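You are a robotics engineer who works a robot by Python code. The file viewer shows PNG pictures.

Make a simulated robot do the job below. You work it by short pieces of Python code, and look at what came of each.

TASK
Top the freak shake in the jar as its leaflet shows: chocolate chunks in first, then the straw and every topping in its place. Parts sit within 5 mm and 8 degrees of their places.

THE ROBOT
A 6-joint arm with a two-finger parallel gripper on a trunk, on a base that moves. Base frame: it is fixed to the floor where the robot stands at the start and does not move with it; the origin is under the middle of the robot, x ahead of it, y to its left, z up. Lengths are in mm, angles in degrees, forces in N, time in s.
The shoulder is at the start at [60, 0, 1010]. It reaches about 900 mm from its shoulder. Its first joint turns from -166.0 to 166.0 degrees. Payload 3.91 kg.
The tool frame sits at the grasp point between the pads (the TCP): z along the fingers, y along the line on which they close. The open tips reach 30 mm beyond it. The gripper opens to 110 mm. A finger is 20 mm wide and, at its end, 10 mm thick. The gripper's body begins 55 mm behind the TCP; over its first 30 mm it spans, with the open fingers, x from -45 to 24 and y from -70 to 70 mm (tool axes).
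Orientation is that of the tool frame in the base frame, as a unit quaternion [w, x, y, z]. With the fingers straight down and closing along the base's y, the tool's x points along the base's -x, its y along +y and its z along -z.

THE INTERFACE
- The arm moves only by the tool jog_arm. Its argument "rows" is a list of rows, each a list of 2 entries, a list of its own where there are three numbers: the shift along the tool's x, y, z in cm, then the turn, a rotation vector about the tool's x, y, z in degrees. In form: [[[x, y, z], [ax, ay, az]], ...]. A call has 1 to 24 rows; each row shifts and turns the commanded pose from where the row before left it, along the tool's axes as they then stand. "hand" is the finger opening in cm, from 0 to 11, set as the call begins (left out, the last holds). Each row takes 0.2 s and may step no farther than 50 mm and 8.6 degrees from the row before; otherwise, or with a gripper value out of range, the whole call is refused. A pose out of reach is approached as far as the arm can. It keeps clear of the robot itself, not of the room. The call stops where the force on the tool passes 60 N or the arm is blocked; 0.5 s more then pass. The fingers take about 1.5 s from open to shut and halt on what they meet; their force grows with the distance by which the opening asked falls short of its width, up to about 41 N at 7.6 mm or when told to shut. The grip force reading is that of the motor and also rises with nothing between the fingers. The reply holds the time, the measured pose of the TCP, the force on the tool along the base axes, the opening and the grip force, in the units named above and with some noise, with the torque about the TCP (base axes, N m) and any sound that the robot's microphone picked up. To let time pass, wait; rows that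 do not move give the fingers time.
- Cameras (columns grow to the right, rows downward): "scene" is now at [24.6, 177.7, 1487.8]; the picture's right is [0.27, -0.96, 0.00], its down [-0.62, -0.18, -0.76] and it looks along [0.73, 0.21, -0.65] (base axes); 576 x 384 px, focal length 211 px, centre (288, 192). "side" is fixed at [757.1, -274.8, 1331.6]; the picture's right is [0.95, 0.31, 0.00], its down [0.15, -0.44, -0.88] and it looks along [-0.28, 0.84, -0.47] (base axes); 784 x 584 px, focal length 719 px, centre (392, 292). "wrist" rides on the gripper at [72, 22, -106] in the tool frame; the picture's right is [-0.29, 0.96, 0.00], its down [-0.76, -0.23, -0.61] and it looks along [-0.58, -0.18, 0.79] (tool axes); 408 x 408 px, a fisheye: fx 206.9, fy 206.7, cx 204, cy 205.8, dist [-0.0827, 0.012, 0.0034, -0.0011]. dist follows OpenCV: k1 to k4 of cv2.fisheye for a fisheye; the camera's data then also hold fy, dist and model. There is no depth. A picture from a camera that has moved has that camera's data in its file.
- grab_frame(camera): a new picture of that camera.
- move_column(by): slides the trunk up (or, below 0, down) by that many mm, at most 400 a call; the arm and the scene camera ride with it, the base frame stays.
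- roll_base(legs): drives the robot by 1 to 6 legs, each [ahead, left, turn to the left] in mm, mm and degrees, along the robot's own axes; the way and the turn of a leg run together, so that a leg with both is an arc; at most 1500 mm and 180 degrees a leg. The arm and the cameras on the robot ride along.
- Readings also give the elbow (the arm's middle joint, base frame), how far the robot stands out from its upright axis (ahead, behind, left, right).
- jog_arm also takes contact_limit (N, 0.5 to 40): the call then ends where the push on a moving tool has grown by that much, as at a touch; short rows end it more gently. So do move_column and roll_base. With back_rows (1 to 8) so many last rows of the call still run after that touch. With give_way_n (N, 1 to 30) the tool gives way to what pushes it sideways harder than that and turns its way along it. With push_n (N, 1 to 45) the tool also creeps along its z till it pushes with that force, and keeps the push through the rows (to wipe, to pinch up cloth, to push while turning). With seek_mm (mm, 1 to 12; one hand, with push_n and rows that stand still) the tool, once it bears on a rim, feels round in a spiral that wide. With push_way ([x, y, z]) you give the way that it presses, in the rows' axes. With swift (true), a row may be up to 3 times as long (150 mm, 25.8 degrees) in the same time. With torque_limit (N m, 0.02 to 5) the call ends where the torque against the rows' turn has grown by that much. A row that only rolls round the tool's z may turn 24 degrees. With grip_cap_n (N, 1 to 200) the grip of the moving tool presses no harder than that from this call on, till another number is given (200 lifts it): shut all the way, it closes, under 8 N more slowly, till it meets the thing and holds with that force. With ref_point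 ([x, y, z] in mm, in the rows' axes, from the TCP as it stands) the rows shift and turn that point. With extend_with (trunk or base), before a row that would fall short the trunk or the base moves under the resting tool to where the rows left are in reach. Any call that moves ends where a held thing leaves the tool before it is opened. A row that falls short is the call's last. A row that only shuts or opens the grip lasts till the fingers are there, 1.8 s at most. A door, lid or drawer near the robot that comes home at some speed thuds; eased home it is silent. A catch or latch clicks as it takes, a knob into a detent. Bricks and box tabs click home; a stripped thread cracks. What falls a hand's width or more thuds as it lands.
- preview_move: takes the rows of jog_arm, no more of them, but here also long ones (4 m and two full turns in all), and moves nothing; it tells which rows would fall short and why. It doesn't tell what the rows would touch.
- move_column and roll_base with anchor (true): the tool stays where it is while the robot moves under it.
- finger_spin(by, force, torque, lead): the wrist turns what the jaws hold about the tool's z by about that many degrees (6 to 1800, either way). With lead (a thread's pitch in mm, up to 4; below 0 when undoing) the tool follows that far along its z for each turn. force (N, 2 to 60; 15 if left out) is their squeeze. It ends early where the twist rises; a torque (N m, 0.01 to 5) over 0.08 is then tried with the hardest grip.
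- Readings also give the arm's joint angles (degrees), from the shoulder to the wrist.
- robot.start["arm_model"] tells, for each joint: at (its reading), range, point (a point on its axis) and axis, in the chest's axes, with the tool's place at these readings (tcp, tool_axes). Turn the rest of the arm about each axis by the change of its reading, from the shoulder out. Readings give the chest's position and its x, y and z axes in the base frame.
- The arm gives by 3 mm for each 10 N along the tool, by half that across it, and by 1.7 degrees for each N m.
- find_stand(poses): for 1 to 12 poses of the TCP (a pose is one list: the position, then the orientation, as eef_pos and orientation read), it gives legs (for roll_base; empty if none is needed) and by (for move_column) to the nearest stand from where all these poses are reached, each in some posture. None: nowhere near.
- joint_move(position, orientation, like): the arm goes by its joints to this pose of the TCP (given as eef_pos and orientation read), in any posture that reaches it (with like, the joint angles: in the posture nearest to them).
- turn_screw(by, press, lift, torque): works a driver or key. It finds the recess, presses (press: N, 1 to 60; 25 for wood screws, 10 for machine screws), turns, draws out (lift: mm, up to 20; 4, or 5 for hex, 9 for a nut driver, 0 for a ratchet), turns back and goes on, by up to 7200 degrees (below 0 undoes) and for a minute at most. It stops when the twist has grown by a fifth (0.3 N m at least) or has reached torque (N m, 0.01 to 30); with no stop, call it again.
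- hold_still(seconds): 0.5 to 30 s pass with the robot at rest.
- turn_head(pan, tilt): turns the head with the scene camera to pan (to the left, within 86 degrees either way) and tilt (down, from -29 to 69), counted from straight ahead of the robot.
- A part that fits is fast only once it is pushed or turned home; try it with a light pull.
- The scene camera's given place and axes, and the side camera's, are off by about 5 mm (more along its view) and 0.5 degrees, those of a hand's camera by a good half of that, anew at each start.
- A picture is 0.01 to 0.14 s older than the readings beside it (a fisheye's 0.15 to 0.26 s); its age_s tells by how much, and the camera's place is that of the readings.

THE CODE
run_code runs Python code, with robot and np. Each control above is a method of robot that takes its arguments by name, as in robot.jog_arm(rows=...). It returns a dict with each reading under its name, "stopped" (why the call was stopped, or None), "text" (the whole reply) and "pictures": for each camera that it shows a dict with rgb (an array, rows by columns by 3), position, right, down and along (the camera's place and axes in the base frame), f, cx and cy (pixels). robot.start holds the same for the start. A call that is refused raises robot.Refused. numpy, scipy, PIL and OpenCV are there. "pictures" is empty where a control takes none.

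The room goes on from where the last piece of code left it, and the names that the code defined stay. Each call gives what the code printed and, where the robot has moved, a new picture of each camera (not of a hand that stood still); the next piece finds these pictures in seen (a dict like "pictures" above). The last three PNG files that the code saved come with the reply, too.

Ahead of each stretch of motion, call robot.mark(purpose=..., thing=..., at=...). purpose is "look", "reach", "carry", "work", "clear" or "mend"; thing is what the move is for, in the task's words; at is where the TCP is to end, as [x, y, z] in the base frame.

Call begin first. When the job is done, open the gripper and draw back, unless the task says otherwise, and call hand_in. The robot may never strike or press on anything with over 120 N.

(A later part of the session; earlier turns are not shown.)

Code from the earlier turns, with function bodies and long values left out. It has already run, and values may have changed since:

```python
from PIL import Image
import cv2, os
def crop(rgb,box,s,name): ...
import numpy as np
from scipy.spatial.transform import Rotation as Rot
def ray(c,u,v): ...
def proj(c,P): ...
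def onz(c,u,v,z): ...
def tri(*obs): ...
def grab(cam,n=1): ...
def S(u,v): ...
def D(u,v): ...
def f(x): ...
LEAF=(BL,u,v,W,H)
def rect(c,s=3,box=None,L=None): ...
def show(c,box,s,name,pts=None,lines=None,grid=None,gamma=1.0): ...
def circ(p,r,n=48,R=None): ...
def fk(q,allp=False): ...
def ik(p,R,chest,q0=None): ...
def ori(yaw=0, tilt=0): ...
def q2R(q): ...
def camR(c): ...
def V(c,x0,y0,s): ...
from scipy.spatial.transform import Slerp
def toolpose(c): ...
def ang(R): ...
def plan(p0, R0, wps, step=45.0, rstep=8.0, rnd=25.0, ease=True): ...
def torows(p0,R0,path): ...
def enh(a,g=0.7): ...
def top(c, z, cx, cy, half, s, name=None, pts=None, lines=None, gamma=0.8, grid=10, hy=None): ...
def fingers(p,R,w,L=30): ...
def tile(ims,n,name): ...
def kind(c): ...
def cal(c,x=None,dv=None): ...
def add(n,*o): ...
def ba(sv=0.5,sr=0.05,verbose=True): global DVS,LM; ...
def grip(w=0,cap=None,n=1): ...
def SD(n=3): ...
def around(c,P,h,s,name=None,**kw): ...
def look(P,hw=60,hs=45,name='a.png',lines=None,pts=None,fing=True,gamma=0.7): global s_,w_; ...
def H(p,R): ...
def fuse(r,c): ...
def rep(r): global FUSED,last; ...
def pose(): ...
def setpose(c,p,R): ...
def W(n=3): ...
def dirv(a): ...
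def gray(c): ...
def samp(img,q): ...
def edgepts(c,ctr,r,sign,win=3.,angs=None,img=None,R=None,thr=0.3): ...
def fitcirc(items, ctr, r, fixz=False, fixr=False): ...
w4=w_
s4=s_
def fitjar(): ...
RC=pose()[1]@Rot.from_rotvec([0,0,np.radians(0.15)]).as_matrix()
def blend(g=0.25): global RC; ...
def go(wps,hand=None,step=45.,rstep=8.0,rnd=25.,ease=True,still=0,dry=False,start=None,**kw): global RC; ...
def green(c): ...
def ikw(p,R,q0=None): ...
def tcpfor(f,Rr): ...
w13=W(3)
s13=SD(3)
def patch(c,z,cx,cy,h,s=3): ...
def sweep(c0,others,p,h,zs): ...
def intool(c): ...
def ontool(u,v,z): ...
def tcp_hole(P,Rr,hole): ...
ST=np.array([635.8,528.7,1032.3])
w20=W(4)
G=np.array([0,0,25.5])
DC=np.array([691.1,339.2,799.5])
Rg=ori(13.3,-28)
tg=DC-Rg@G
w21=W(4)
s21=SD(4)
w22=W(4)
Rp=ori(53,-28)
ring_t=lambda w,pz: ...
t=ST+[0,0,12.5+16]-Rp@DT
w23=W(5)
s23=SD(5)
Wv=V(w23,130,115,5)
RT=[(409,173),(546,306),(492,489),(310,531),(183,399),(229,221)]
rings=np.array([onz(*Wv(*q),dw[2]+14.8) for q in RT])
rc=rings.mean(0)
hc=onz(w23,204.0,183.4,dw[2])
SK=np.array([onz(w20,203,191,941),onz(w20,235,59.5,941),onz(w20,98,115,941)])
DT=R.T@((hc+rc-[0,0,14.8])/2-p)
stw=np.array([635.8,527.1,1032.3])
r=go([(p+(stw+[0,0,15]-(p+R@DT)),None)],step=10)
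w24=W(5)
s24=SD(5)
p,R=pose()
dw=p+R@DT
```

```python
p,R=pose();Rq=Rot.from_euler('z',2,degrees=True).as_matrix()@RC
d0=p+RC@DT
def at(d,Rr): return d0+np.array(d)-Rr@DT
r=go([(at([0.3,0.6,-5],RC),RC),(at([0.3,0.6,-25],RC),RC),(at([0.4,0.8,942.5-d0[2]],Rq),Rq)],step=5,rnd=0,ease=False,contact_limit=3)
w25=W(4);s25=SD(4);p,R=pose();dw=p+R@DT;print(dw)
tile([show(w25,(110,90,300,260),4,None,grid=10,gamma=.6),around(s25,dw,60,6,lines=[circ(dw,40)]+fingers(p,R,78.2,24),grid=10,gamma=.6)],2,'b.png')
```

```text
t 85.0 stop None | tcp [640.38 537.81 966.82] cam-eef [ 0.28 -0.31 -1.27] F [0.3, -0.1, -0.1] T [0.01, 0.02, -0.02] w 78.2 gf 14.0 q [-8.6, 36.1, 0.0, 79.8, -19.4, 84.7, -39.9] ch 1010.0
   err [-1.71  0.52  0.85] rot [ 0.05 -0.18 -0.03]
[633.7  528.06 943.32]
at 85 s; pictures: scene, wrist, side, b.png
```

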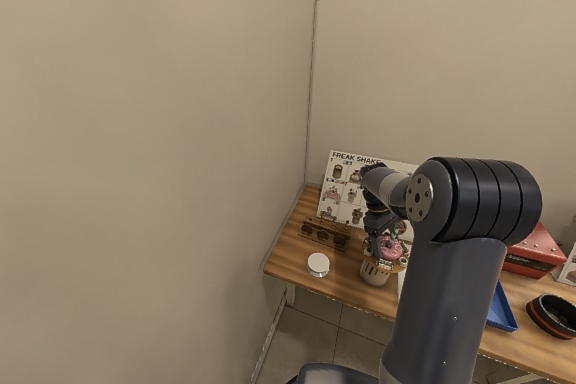

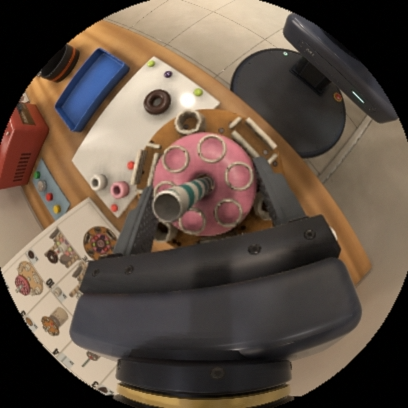

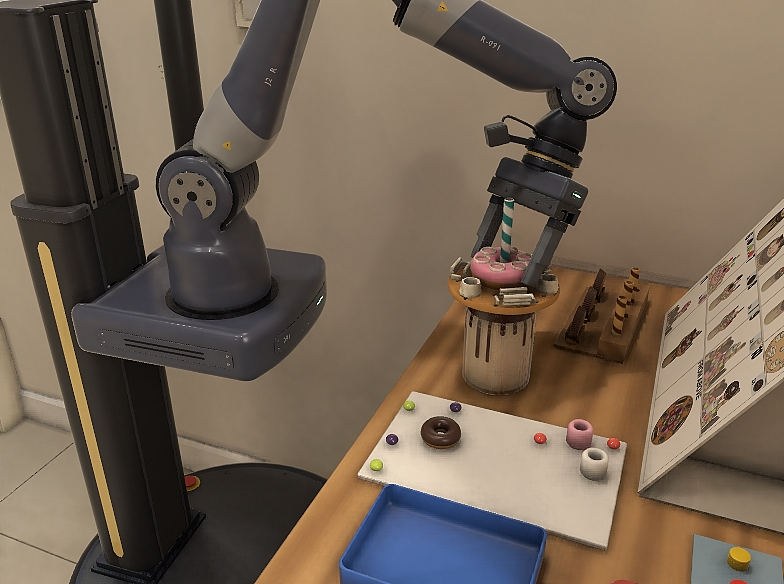

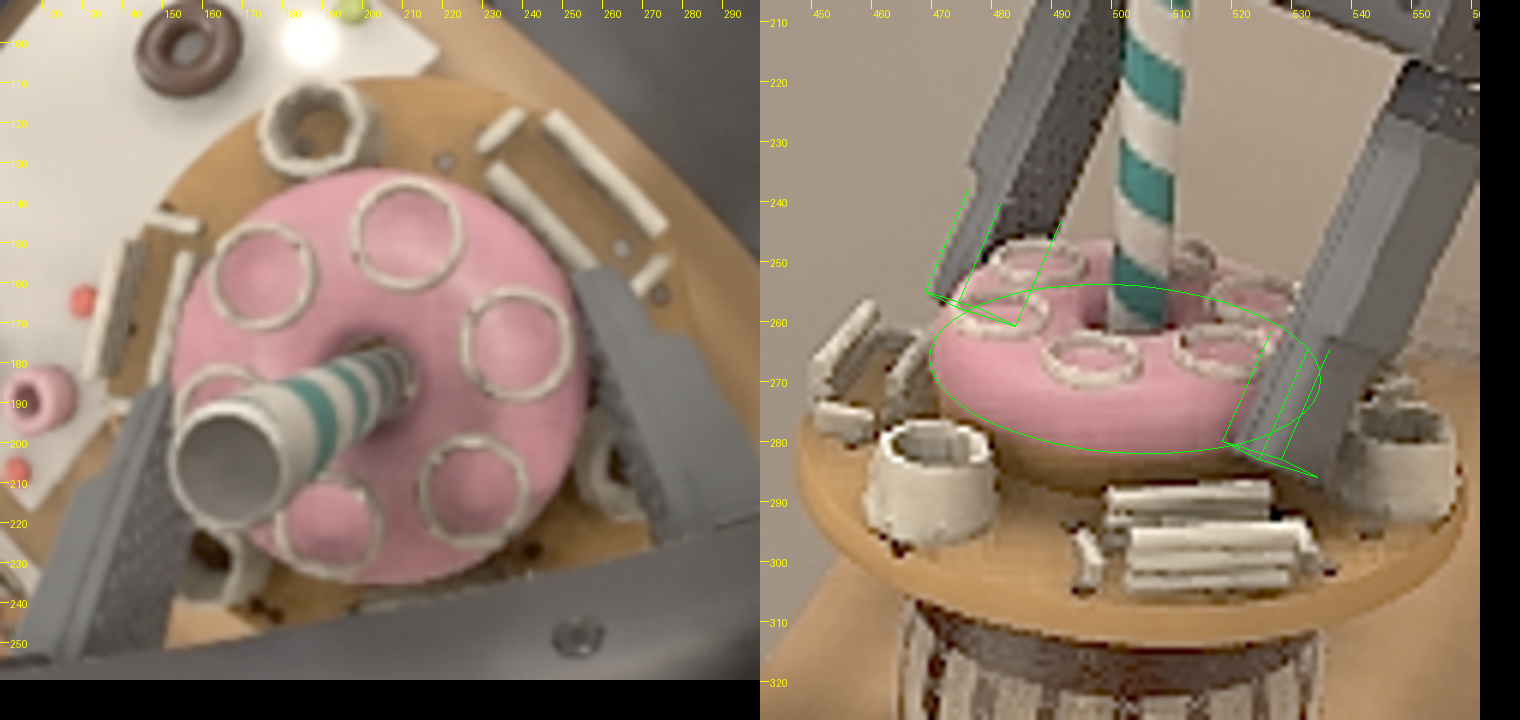

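```python
robot.mark(purpose='clear',thing='pink doughnut',at=[665,575,1075])
r=grip(86)
w26=W(4);s26=SD(4)
def sidecut(c,p,R,ax,s=4,off=0):
    from PIL import ImageDraw
    a=np.arange(-110,120,1/s);z=np.arange(-230,40,1/s);A_,Z_=np.meshgrid(a,z)
    P=p+A_[...,None]*R[:,ax]+Z_[...,None]*R[:,2]+off*R[:,1-ax];q=proj(c,P.reshape(-1,3)).reshape(A_.shape+(2,)).astype(np.float32)
    im=Image.fromarray((255*(cv2.remap(c['rgb'],q[...,0],q[...,1],cv2.INTER_CUBIC)/255.)**.6).astype(np.uint8));d=ImageDraw.Draw(im)
    for v in range(-100,120,20): d.line([((v+110)*s,0),((v+110)*s,im.height)],fill=(0,160,255));d.text(((v+110)*s+2,2),str(v),fill=(0,0,255))
    for v in range(-220,40,20): d.text((2,(v+230)*s),str(v),fill=(0,0,255));d.line([(0,(v+230)*s),(im.width,(v+230)*s)],fill=(0,160,255))
    return im
tile([sidecut(s4,*toolpose(w4['raw']),0,3),sidecut(s13,*toolpose(w13['raw']),0,3),sidecut(s25,*toolpose(w25['raw']),1,3)],3,'a.png')
tile([top(w26,951.3,636,528,75,5,gamma=.7,grid=10),around(s26,dw,60,6,grid=10,gamma=.6)],2,'b.png')
```

```text
t 85.6 stop None | tcp [639.46 537.54 966.64] cam-eef [-0.12 -0.88  0.79] F [-0.3, -0.4, -0.1] T [0.03, 0.01, 0.01] w 86.2 gf 0.0 q [-8.7, 36.0, 0.0, 79.8, -19.4, 84.9, -39.9] ch 1010.0
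['mean force: [-0.09, -0.05, -0.22]']
at 86 s; pictures: scene, wrist, side, b.png
```

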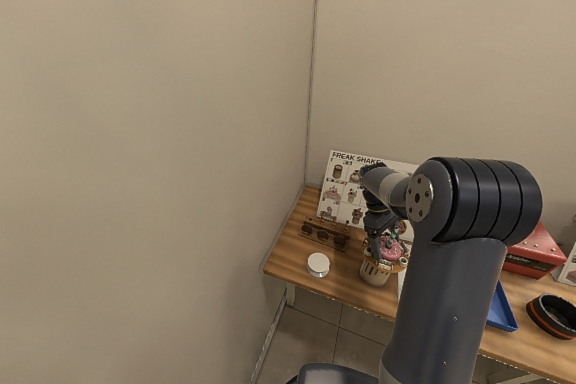

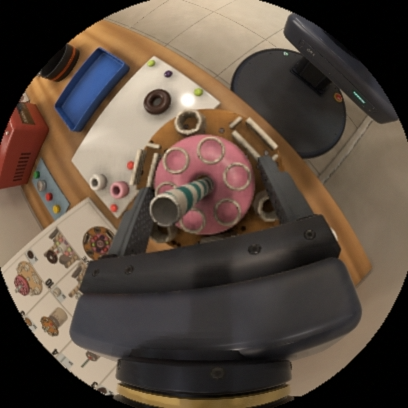

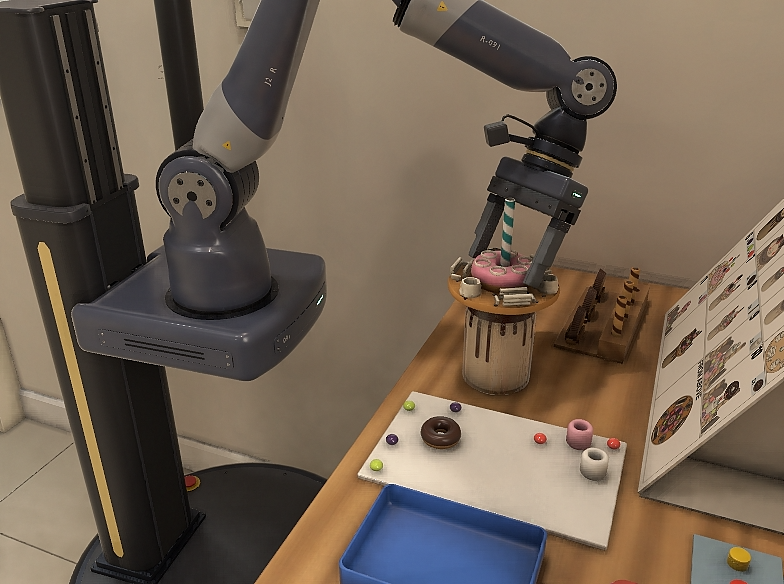

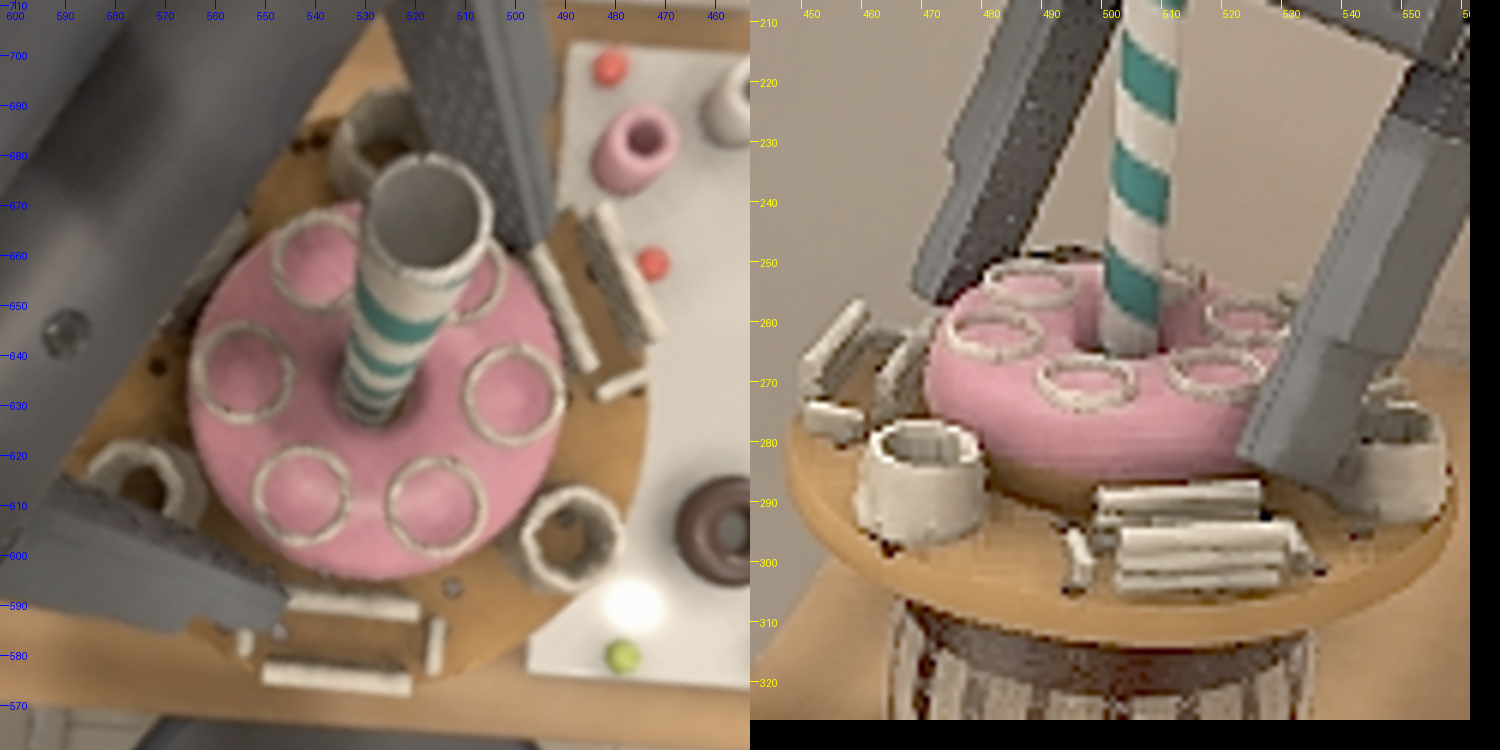

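View /workdir/runs/start0/a.png

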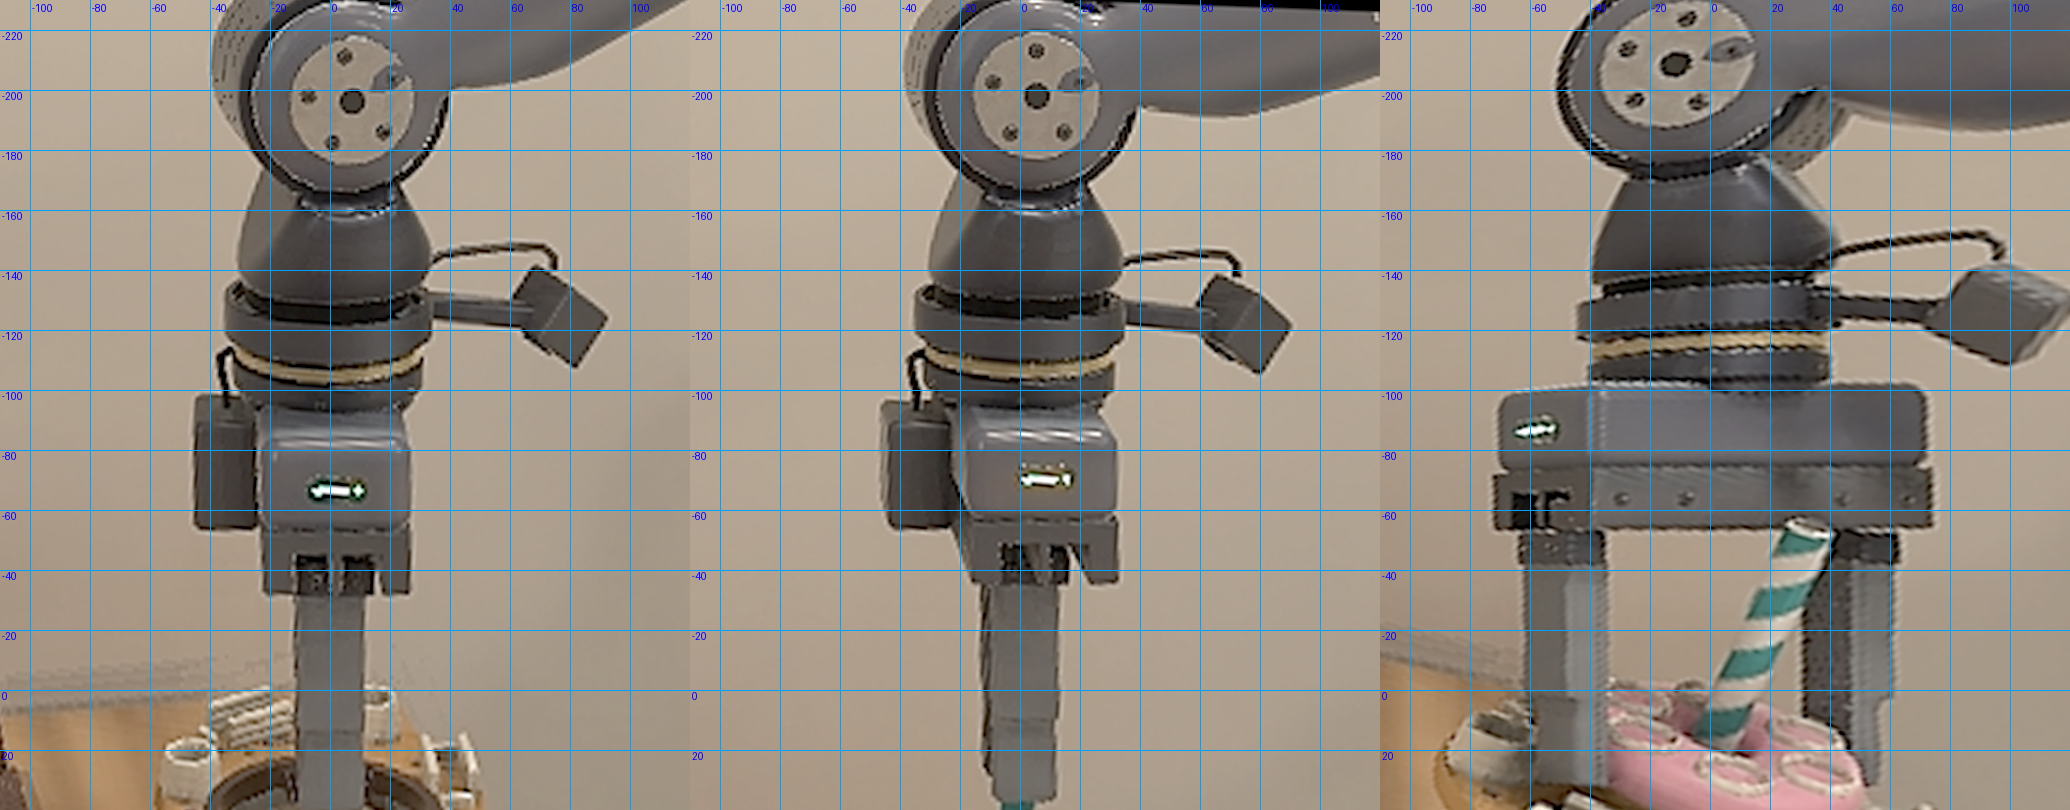

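```python
def boxpts(x0,x1,y0,y1,z0,z1,d=5):
    g=[np.linspace(a,b,max(2,int(np.ceil((b-a)/d))+1)) for a,b in((x0,x1),(y0,y1),(z0,z1))]
    P=np.stack(np.meshgrid(*g,indexing='ij'),-1).reshape(-1,3)
    return P[(P[:,0]==x0)|(P[:,0]==x1)|(P[:,1]==y0)|(P[:,1]==y1)|(P[:,2]==z0)|(P[:,2]==z1)]
def handpts(w):
    body=[boxpts(-24,24,-64,64,-102,-55),boxpts(-46,-24,-26,26,-100,-58)]
    body+=[circ([0,0,z],36,32) for z in range(-170,-99,6)]+[circ([0,0,z],55,32) for z in range(-250,-169,10)]
    body+=[boxpts(60,94,8,42,-142,-102),boxpts(35,62,8,22,-132,-122)]
    f=[]
    for s in(-1,1):
        a,b=sorted((s*w/2,s*(w/2+10)));f.append(boxpts(-10,10,a,b,6,30,2.5))
        a,b=sorted((s*w/2,s*(w/2+17)));f.append(boxpts(-11.5,11.5,a,b,-55,6,4))
    return np.vstack(body),np.vstack(f)
def dcyl(P,c,r,z0,z1):
    a=np.linalg.norm(P[:,:2]-np.array(c)[:2],axis=1)-r;b=np.maximum(z0-P[:,2],P[:,2]-z1)
    return np.where((a>0)&(b>0),np.hypot(a,b),np.maximum(a,b))
def ddisc(P,c,n,r,h):
    Q=P-c;z=Q@n;a=np.linalg.norm(Q-z[:,None]*n,axis=1)-r;b=abs(z)-h
    return np.where((a>0)&(b>0),np.hypot(a,b),np.maximum(a,b))
AX=np.array([635.5,527.8,0])
def dleaf(P):
    BL,u,v,Wd,Hh=LEAF;Q=P-(BL+[-3,-3,1]);a=Q@u;b=Q@v;nn=np.cross(u,v);c=Q@nn
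    return np.sqrt(np.maximum(0,np.maximum(-a,a-Wd))**2+np.maximum(0,np.maximum(-b,b-Hh))**2+c**2)
OB={'jar':lambda P:dcyl(P,AX,46,780,914),'lid':lambda P:dcyl(P,AX,69,913,942),'donut':lambda P:dcyl(P,AX,39,924,953),'straw':lambda P:dcyl(P,AX,6.5,900,1033),'leaf':dleaf,
    'tray':lambda P:P[:,2]-787,'wall':lambda P:905-P[:,1],'stand':lambda P:dcyl(P,[607,720],48,780,817),
    'choc':lambda P:dcyl(P,[600.5,374],24.5,780,805),'pm':lambda P:dcyl(P,LM['pmarsh'],15,780,813),'wm':lambda P:dcyl(P,LM['wmarsh'],15,780,813)}
for k in('red1','red2','green1','green2','purp1','purp2'): OB[k]=(lambda k:lambda P:dcyl(P,LM[k],7.3,787,798))(k)
def check(wps,w,skip=(),start=None,rnd=25.,lim=12,step=45.):
    p0,R0=start or (pose()[0],RC)
    path=plan(p0,R0,wps,step,8.0,rnd);fine=[]
    for (a,A),(b,B) in zip([(p0,R0)]+path[:-1],path):
        sl=Slerp([0,1],Rot.from_matrix([A,B]))
        for t in np.linspace(0,1,7)[1:]: fine.append((a+(b-a)*t,sl(t).as_matrix()))
    hb,hf=handpts(w);out={}
    for i,(p,R) in enumerate(fine):
        for nm,Hh in(('body',hb),('fing',hf)):
            P=Hh@R.T+p
            for k,f in OB.items():
                if k in skip: continue
                d=f(P).min()
                if d<lim and d<out.get((nm,k),(99,))[0]: out[(nm,k)]=(round(float(d),1),round(i/len(fine),2))
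    print('clearance',out,'rows',len(path));return out
def fitrings(c,c0,th0,z,rad=26.8):
    a=c['rgb'].astype(np.float32);img=cv2.GaussianBlur(a[...,1]/(a[...,0]+8),(0,0),0.5)*((a[...,0]>70))
    A_=np.linspace(0,2*np.pi,36,endpoint=False);U=np.stack([np.cos(A_),np.sin(A_),0*A_],1)
    def sc(x,per=False):
        C=np.array([np.r_[x[:2],z]+rad*dirv(x[2]+60*k) for k in range(6)])
        v=[samp(img,proj(c,(C[:,None]+U*r).reshape(-1,3)).reshape(6,36,2)) for r in(9.2,6.8,11.6)]
        s=np.clip(v[0]-np.maximum(v[1],v[2]),-0.02,0.15)
        return s.mean(1) if per else -s.mean()
    from scipy.optimize import minimize
    best=min(([c0[0]+i,c0[1]+j,th0] for i in np.arange(-3,3.1,1) for j in np.arange(-3,3.1,1)),key=lambda x:sc(np.array(x)))
    x=np.array(best,float);r=minimize(sc,x,method='Nelder-Mead',options=dict(initial_simplex=[x,x+[.7,0,0],x+[0,.7,0],x+[0,0,1.5]],xatol=.02))
    return r.x,sc(r.x,True)
for z in(950.5,951.5,952.5,953.5): print(z,fitrings(w26,[634.2,527.3],25.5,z),fitrings(s26,[634.2,527.3],25.5,z)[0])
Rg=ori(72,14);CP=np.array([3,0,27.6]);tg=LM['purp1']-Rg@CP;out=dirv(252)
p,R=pose()
wps=[(p+[0,0,14],None),(p+[0,0,14]-R[:,2]*105,None),([625,470,1090],ori(62,-12)),(tg+out*35+[0,0,150],ori(70,8)),(tg+out*25+[0,0,60],Rg),(tg+out*7+[0,0,16],Rg)]
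check(wps[:3],86,rnd=25);check(wps+[(tg,Rg)],26,skip=('donut',));print(ikw(tg,Rg))
```

```text
950.5 (array([634.36, 527.07,  25.12]), array([0.09, 0.12, 0.14, 0.14, 0.15, 0.05], dtype=float32)) [634.11 532.23  25.3 ]
951.5 (array([634.17, 527.16,  24.94]), array([0.1 , 0.13, 0.14, 0.14, 0.15, 0.05], dtype=float32)) [634.4  530.15  25.19]
952.5 (array([633.91, 527.28,  25.11]), array([0.1 , 0.13, 0.14, 0.14, 0.15, 0.05], dtype=float32)) [634.82 528.    25.25]
953.5 (array([633.8 , 527.39,  25.19]), array([0.1 , 0.14, 0.14, 0.14, 0.15, 0.06], dtype=float32)) [635.19 525.82  25.34]
clearance {('body', 'straw'): (9.4, 0.0), ('fing', 'lid'): (-2.9, 0.0), ('fing', 'donut'): (1.6, 0.0)} rows 7
clearance {('body', 'straw'): (9.6, 0.0), ('fing', 'lid'): (-2.4, 0.0), ('fing', 'straw'): (4.1, 0.0), ('fing', 'purp1'): (5.7, 0.96), ('fing', 'tray'): (1.5, 0.99), ('body', 'lid'): (12.0, 0.99)} rows 13
(array([  23.98,   40.91,    0.  ,  101.74,   21.75,   40.58, -111.74]), 0.0)
at 86 s; pictures: none, as the robot has not moved
```

```python
RCEN=np.array([634.4,527.4,952.7]);RTH=25.1
r=go(wps[:2],rnd=10,step=45)
robot.mark(purpose='reach',thing='purple candy',at=list(tg))
check(wps[2:],40)
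r=go(wps[2:],hand=26,rnd=30)
def candy(c,P,h=11,s=10,name=None):
    # centre of a candy on the level plane through its middle
    xs=P[0]+h-np.arange(int(2*h*s))/s;ys=P[1]+h-np.arange(int(2*h*s))/s
    Y,X=np.meshgrid(ys,xs);q=proj(c,np.stack([X,Y,0*X+P[2]],-1).reshape(-1,3)).reshape(X.shape+(2,))
    a=samp(c['rgb'].astype(np.float32),q);ch=a/(a.sum(2,keepdims=True)+1)
    rr=np.hypot(X-P[0],Y-P[1]);fg=np.median(ch[rr<4],0);bg=np.median(ch[rr>9.5],0)
    t=((ch-bg)@(fg-bg))/((fg-bg)@(fg-bg));m=(t>0.45).astype(np.uint8)
    n,lab=cv2.connectedComponents(m);k=np.bincount(lab[(rr<5)&(m>0)]).argmax();m=(lab==k).astype(np.uint8)
    cn=max(cv2.findContours(m,cv2.RETR_EXTERNAL,cv2.CHAIN_APPROX_NONE)[0],key=len);cv2.drawContours(m,[cv2.convexHull(cn)],-1,1,-1)
    o=np.array([X[m>0].mean(),Y[m>0].mean(),P[2]]);print('candy',o,'dia',round(2*np.sqrt(m.sum()/np.pi)/s,1));return o
w_=W();cp=candy(w_,LM['purp1'])
look(cp,hw=45,hs=45,pts=[cp])
```

```text
t 86.8 stop None | tcp [ 667.06  575.49 1072.37] cam-eef [ 1.86 -0.7  -0.11] F [0.8, -0.1, -0.3] T [0.04, -0.02, 0.01] w 86.2 gf 0.0 q [-12.4, 34.8, 0.0, 62.2, -18.5, 103.7, -42.6] ch 1010.0
   err [-0.5  -2.28 -1.1 ] rot [ 0.03 -0.19 -0.04]
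clearance {} rows 10
t 89.4 stop None | tcp [601.98 423.74 836.29] cam-eef [-0.39 -0.21 -0.05] F [0.0, -0.2, -0.8] T [-0.05, 0.0, 0.01] w 39.5 gf 0.0 q [24.4, 38.7, 0.0, 101.3, 20.3, 43.2, -110.6] ch 1010.0
   err [1.21 2.99 0.21] rot [-0.29  0.25  0.11]
candy [604.37 431.99 792.57] dia 14.0
at 90 s; pictures: scene, wrist, side, a.png
```

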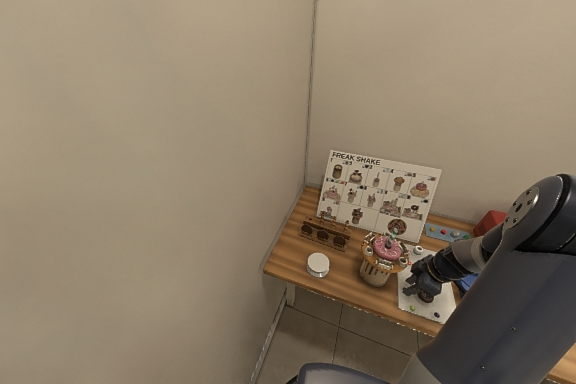

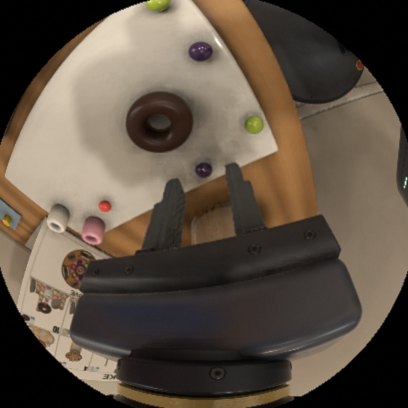

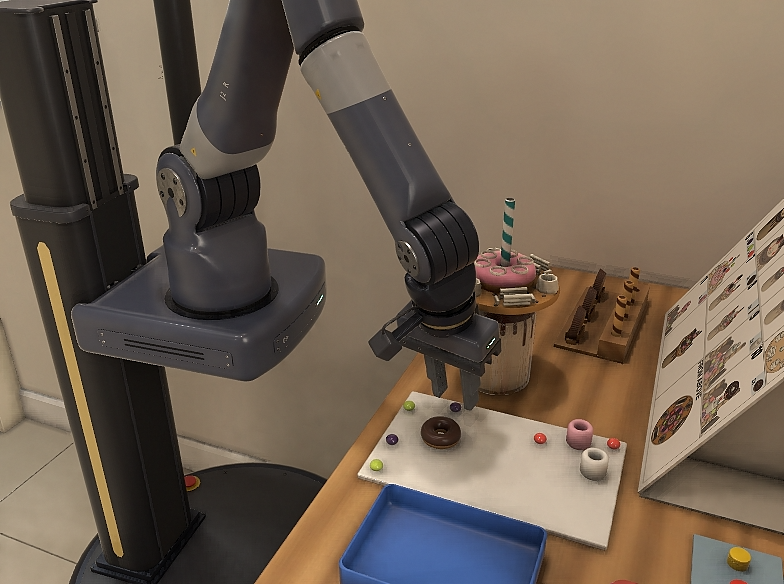

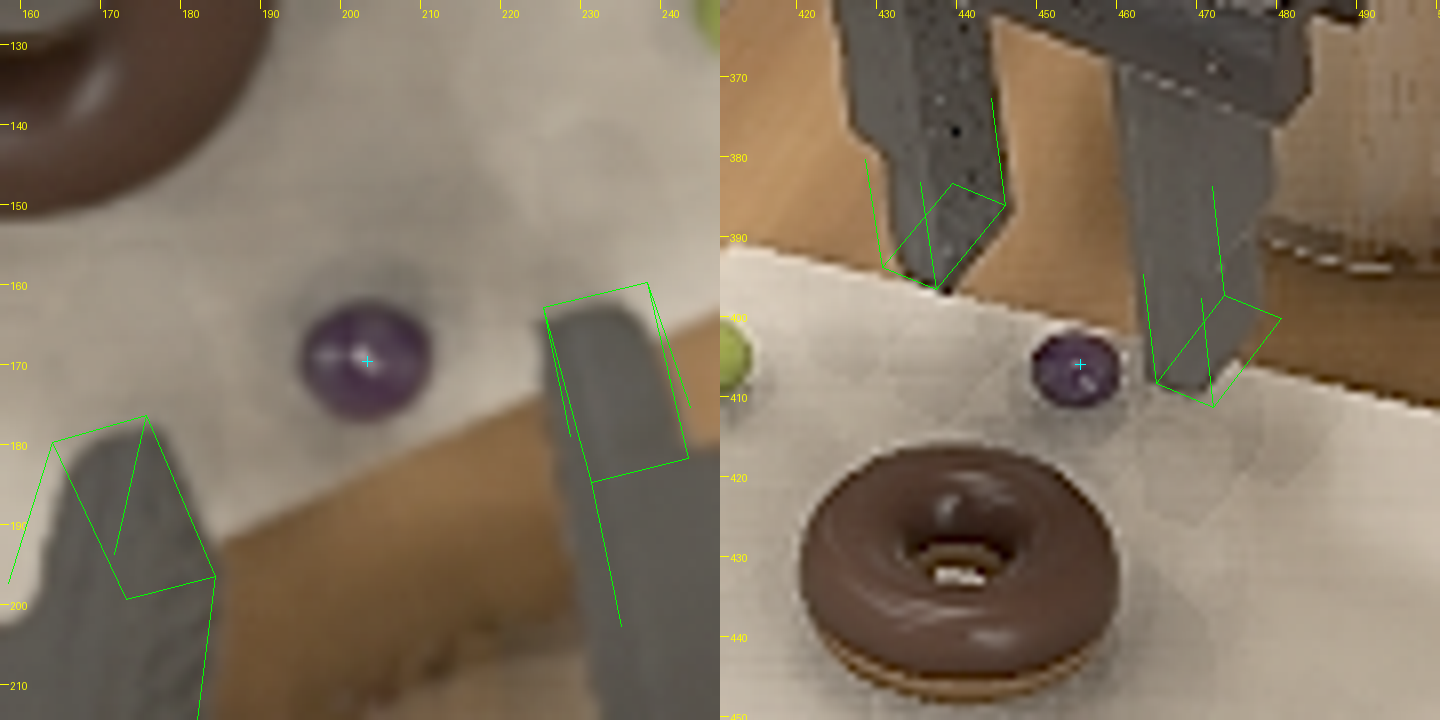

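```python
tg=cp-Rg@CP
r=go([(tg,Rg)],step=10,hand=26)
r=grip(0,cap=8)
w_=W();p,R=pose()
look(cp,hw=45,hs=45,pts=[cp]);print(R.T@(cp-p))
```

```text
t 90.9 stop None | tcp [603.57 427.26 821.12] cam-eef [-0.11 -0.14 -0.26] F [-0.5, 0.5, 0.4] T [-0.04, -0.05, 0.03] w 26.4 gf 0.1 q [23.9, 40.9, 0.0, 101.5, 21.6, 40.9, -111.6] ch 1010.0
   err [ 0.36 -1.15  1.05] rot [-0.    0.04  0.15]
t 92.1 stop None | tcp [603.35 427.48 820.81] cam-eef [-0.16 -0.07 -0.28] F [0.3, -0.3, 1.0] T [0.0, 0.02, 0.01] w 14.0 gf 9.9 q [23.9, 40.9, 0.0, 101.5, 21.5, 41.0, -111.4] ch 1010.1
['mean force: [0.01, -0.15, 0.38]']
[ 2.33  0.35 28.53]
at 92 s; pictures: scene, wrist, side, a.png
```

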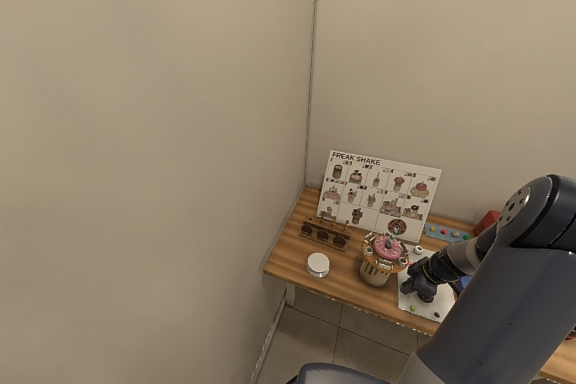

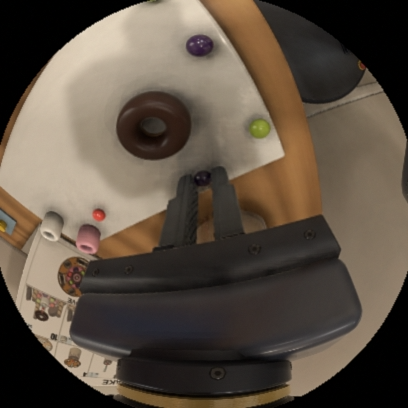

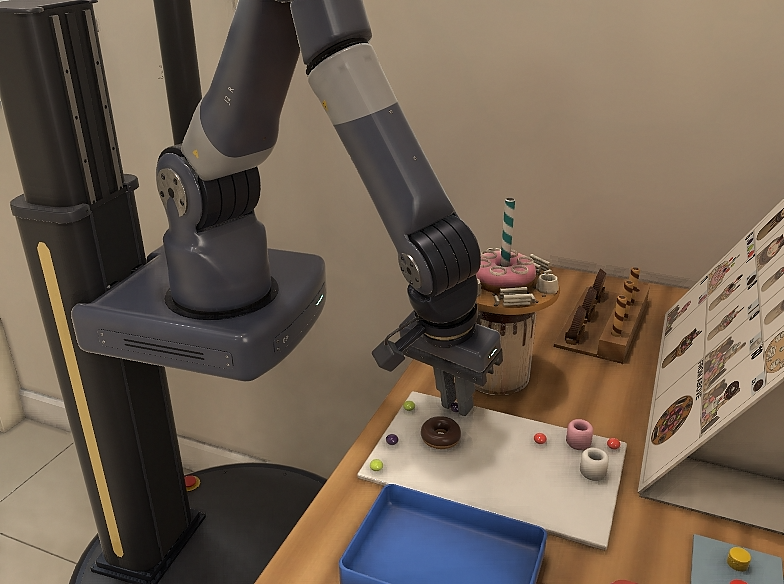

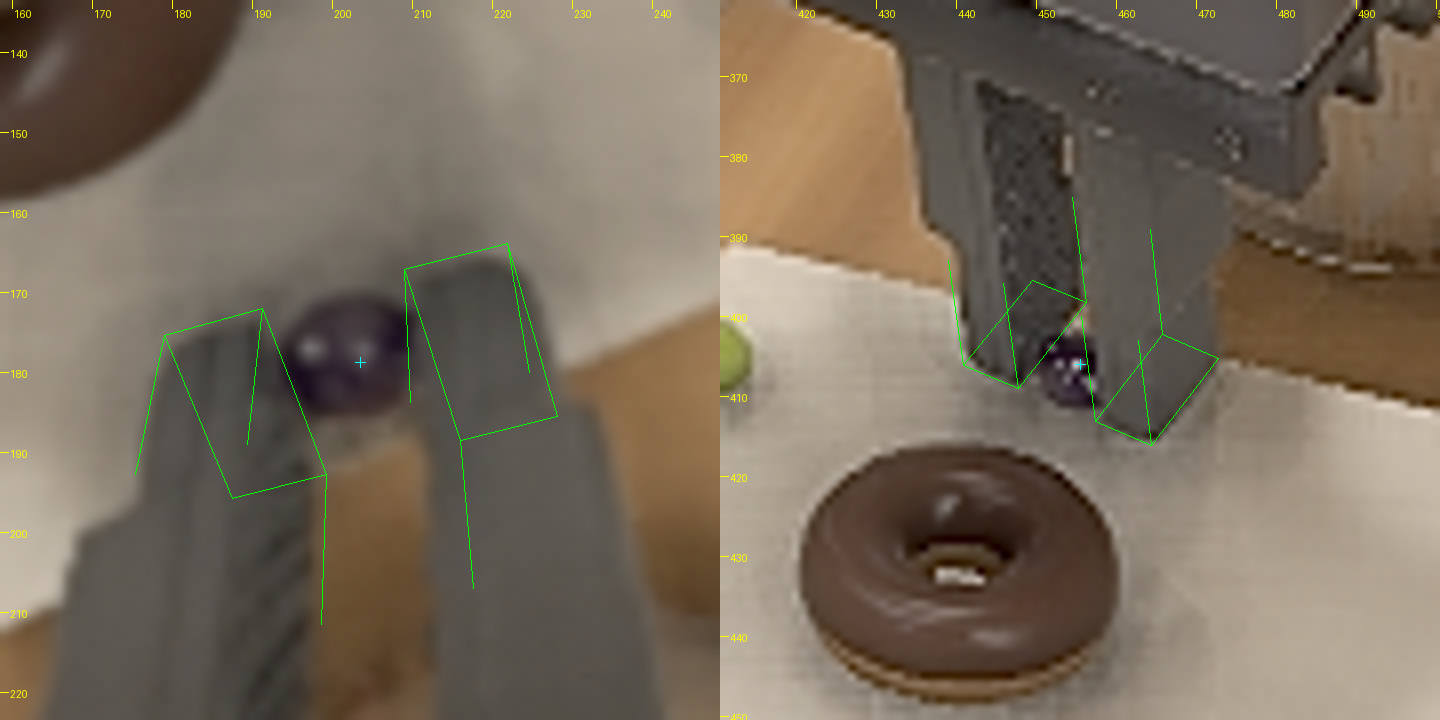

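```python
def held(z,guess=(0,0)):
    return ontool(guess[0],guess[1],z)
CT=ontool(202.5,177.8,28.3);print(CT)
def ringpos(az,cen=None,th=None):
    cen=RCEN if cen is None else cen;th=RTH if th is None else th
    k=round((az-th)/60);return np.r_[cen[:2],952.7]+26.8*dirv(th+60*k)
Rp=ori(25,14);t=ringpos(205)+[0,0,6.3]-Rp@CT
robot.mark(purpose='carry',thing='purple candy',at=list(t))
p,R=pose()
wps=[(p+out*7+[0,0,16],None),(p+out*25+[0,0,60],None),(p+out*25+[0,0,190],ori(48,14)),(t+dirv(230)*25+[0,0,36],ori(28,14)),(t+[0,0,13],Rp)]
check(wps+[(t,Rp)],14,skip=('purp1',))
r=go(wps,rnd=28)
del OB['purp1']
w_=W();x,sc=fitrings(w_,RCEN,RTH,952.7);print(x,sc)
rp=ringpos(205,x,x[2]);p,R=pose();print('candy',p+R@CT,'ring',rp)
look(rp,hw=60,hs=45,pts=[p+R@CT],lines=[circ(ringpos(25+60*k,x,x[2]),9.2) for k in range(6)])
```

```text
[ 3.53 -0.09 28.3 ]
clearance {('fing', 'tray'): (6.4, 0.0), ('fing', 'donut'): (2.8, 0.98), ('fing', 'straw'): (9.5, 0.98)} rows 9
t 94.3 stop None | tcp [ 606.71  513.55 1001.33] cam-eef [0.03 1.16 0.76] F [-0.1, -1.3, 0.2] T [0.05, 0.04, 0.01] w 13.9 gf 9.4 q [7.8, 12.8, 0.0, 102.6, 9.0, 53.0, -36.1] ch 1010.0
   err [-0.29 -1.13  1.01] rot [-0.06  0.1  -0.18]
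[635.48 527.78  25.22] [0.01 0.04 0.09 0.11 0.04 0.03]
candy [609.8  514.87 973.01] ring [611.23 516.36 952.7 ]
at 94 s; pictures: scene, wrist, side, a.png
```

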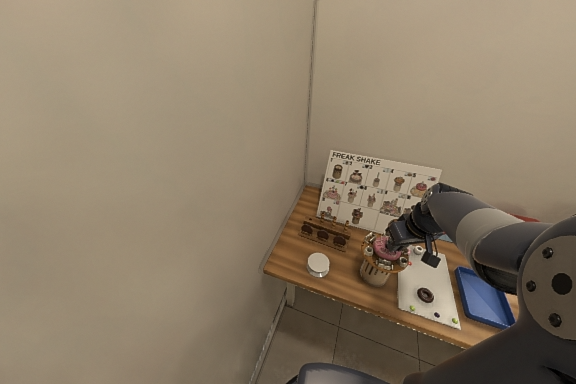

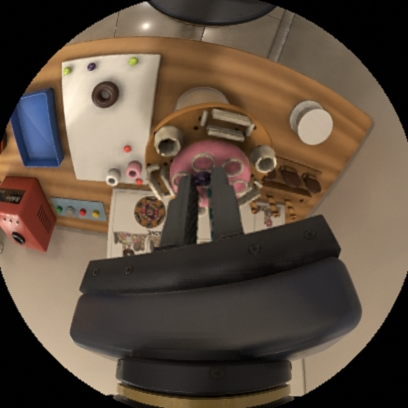

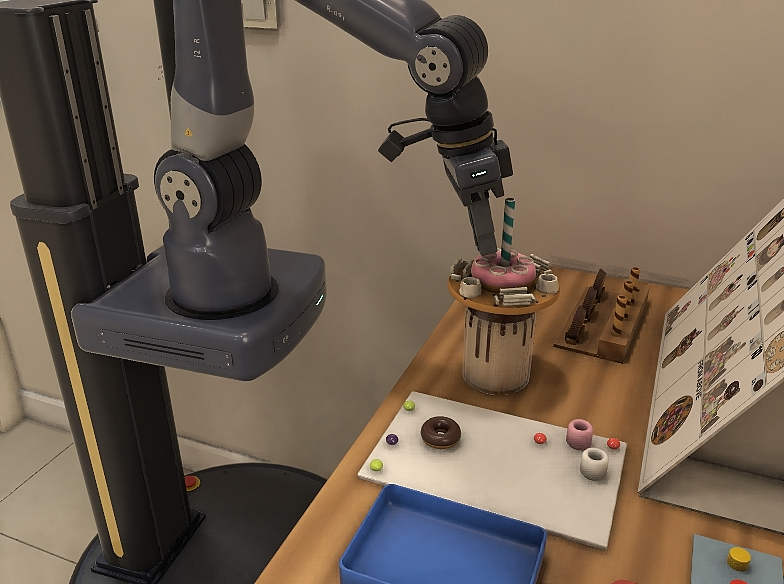

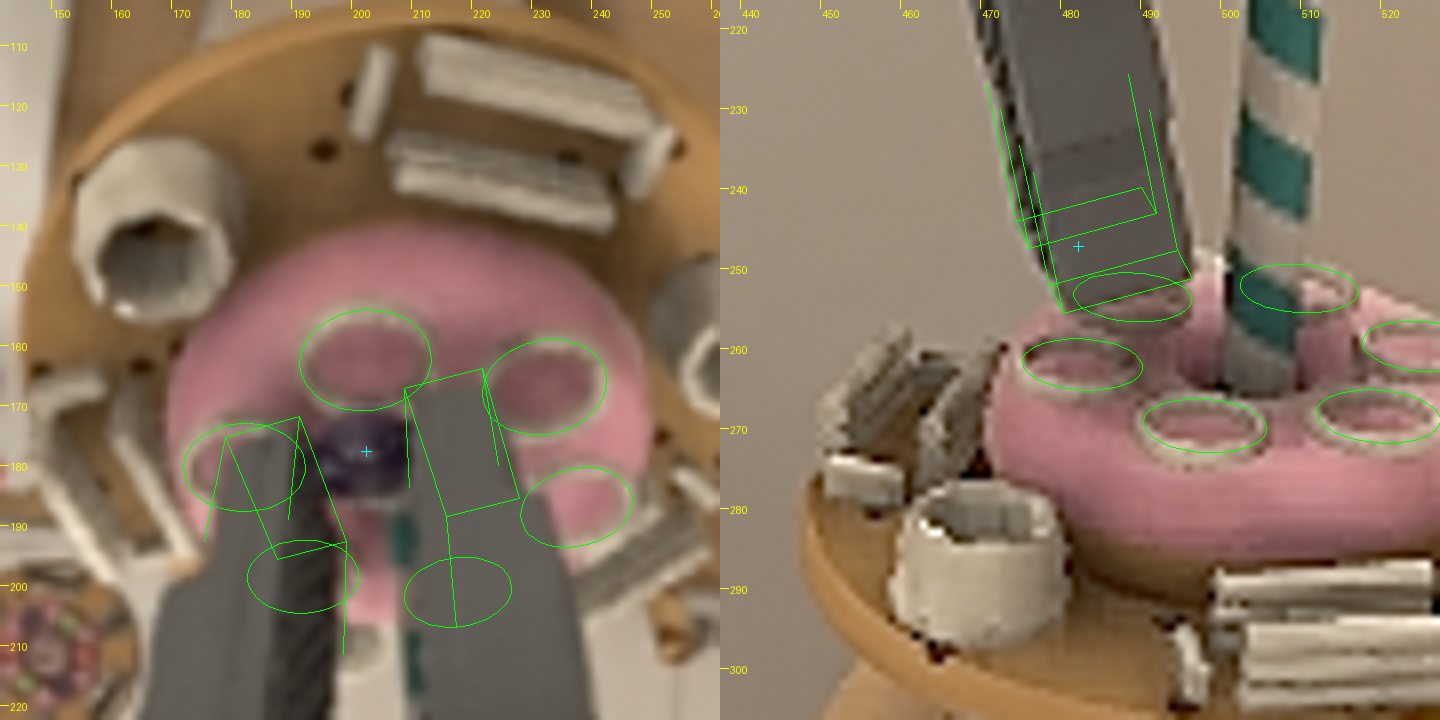

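```python
def setcandy(rp,zc=959.0,wopen=21,thing='candy'):
    p,R=pose();c=p+R@CT
    r=go([(p+np.r_[rp[:2],zc]-c,None)],step=9)
    p,R=pose();print('release at',p+R@CT)
    robot.mark(purpose='clear',thing=thing,at=list(p+[0,0,25]))
    r=grip(wopen)
    look(rp,hw=45,hs=36,lines=[circ(ringpos(25+60*k),9.2) for k in range(6)],fing=False)
setcandy((rp+ringpos(205))/2,thing='purple candy')
```

```text
t 95.2 stop None | tcp [609.08 516.97 986.66] cam-eef [-0.4  -0.45  1.52] F [-0.2, 0.0, 0.4] T [-0.01, -0.02, -0.02] w 13.9 gf 10.2 q [7.5, 14.3, 0.0, 103.7, 9.4, 50.4, -36.5] ch 1010.1
   err [ 1.49  2.09 -0.67] rot [ 0.1   0.03 -0.07]
release at [612.19 518.36 958.34]
t 95.9 stop None | tcp [609.27 516.45 986.87] cam-eef [-0.44 -0.49  1.57] F [0.5, -0.6, -0.9] T [-0.03, -0.02, -0.02] w 20.9 gf 0.0 q [7.6, 14.3, 0.0, 103.7, 9.4, 50.5, -36.5] ch 1010.0
['mean force: [0.13, -0.42, -0.17]']
at 96 s; pictures: scene, wrist, side, a.png
```

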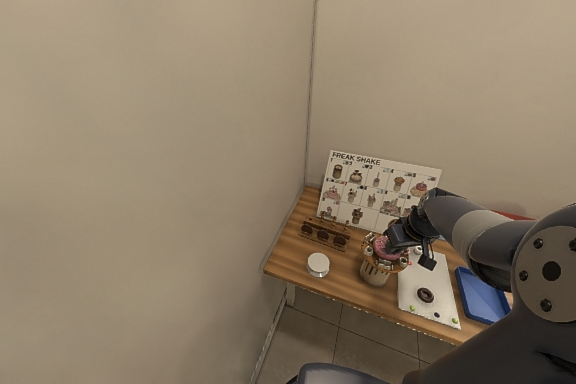

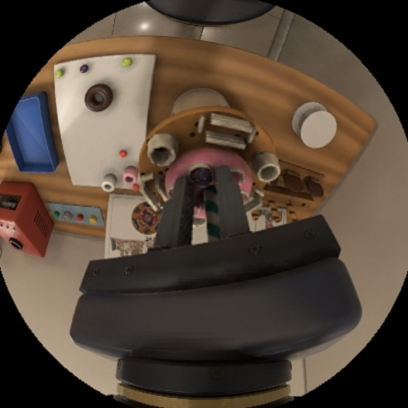

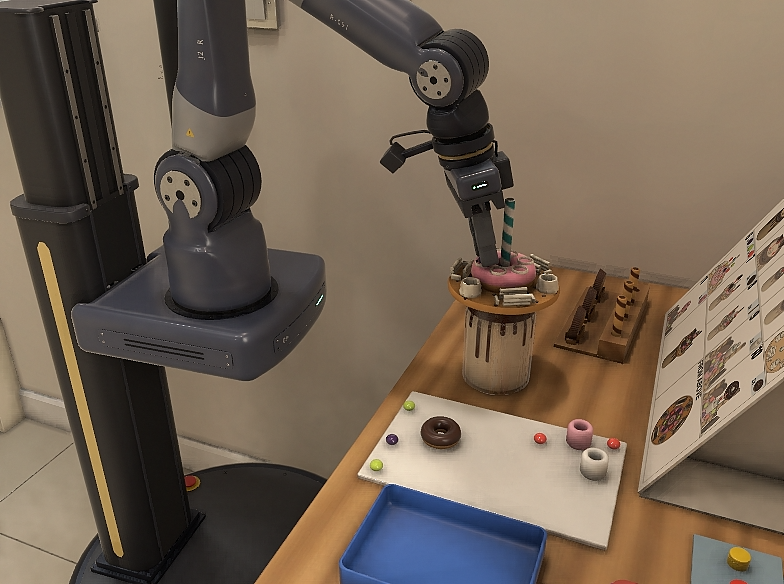

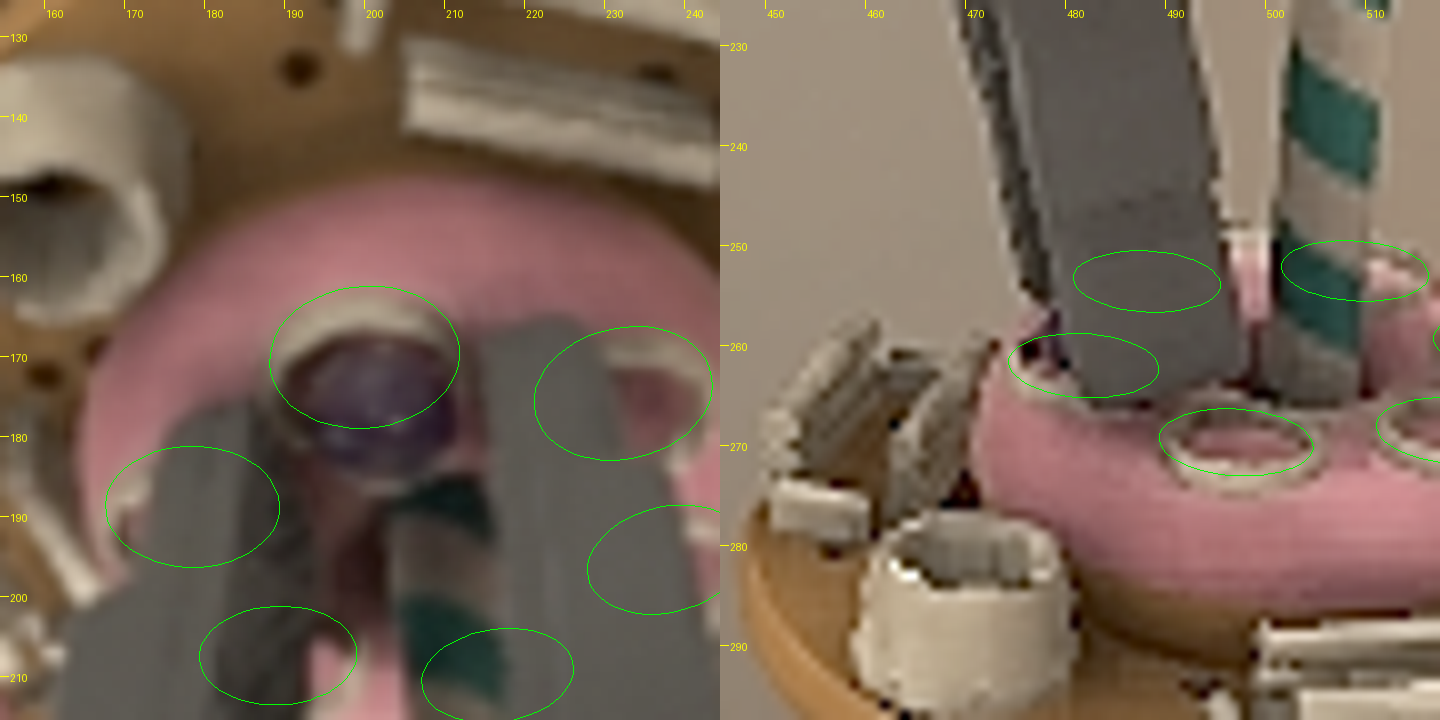

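```python
def tocandy(name,yaw,xoff,thing,leave,run=True):
    global Rg,CP,cp,w_
    Rg=ori(yaw);CP=np.array([xoff,0,27.3]);tg=LM[name]-Rg@CP
    p,R=pose();away=(tg-AX)*[1,1,0];away/=np.linalg.norm(away)
    wps=[(p+[0,0,18],None)]+leave+[(tg+away*8+[0,0,150],Rg),(tg+away*3+[0,0,50],Rg),(tg+[0,0,14],Rg)]
    o=check(wps+[(tg,Rg)],24,skip=(name,),rnd=22)
    if not run: return
    assert all(v[0]>1.4 for k,v in o.items() if k[0]=='fing' and v[1]>0.02) and all(v[0]>5 for k,v in o.items() if k[0]=='body' and v[1]>0.02)
    robot.mark(purpose='reach',thing=thing,at=list(tg))
    go(wps,hand=24,rnd=22)
    w_=W();cp=candy(w_,LM[name])
p,R=pose()
tocandy('purp2',25,5,'purple candy',[(p+dirv(215)*30+[0,0,45],ori(25,10))])
s_=SD(4)
tile([around(s_,RCEN,45,8,gamma=.7,lines=[circ(ringpos(25+60*k),9.2) for k in range(6)]),around(w_,cp,45,8,pts=[cp],gamma=.7)],2,'a.png')
```

```text
clearance {('fing', 'donut'): (6.0, 0.0), ('fing', 'straw'): (10.7, 0.0), ('fing', 'tray'): (2.6, 0.98)} rows 10
t 98.4 stop None | tcp [550.8  349.98 830.68] cam-eef [-0.01  0.94 -0.4 ] F [-0.2, -0.7, 0.2] T [0.03, 0.01, -0.01] w 23.6 gf 0.1 q [30.4, 36.7, 0.0, 105.5, 0.4, 37.9, -54.4] ch 1010.8
   err [-2.79 -0.25 -2.9 ] rot [ 0.23 -0.04 -0.14]
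candy [548.98 346.83 792.28] dia 13.4
at 98 s; pictures: scene, wrist, side, a.png
```

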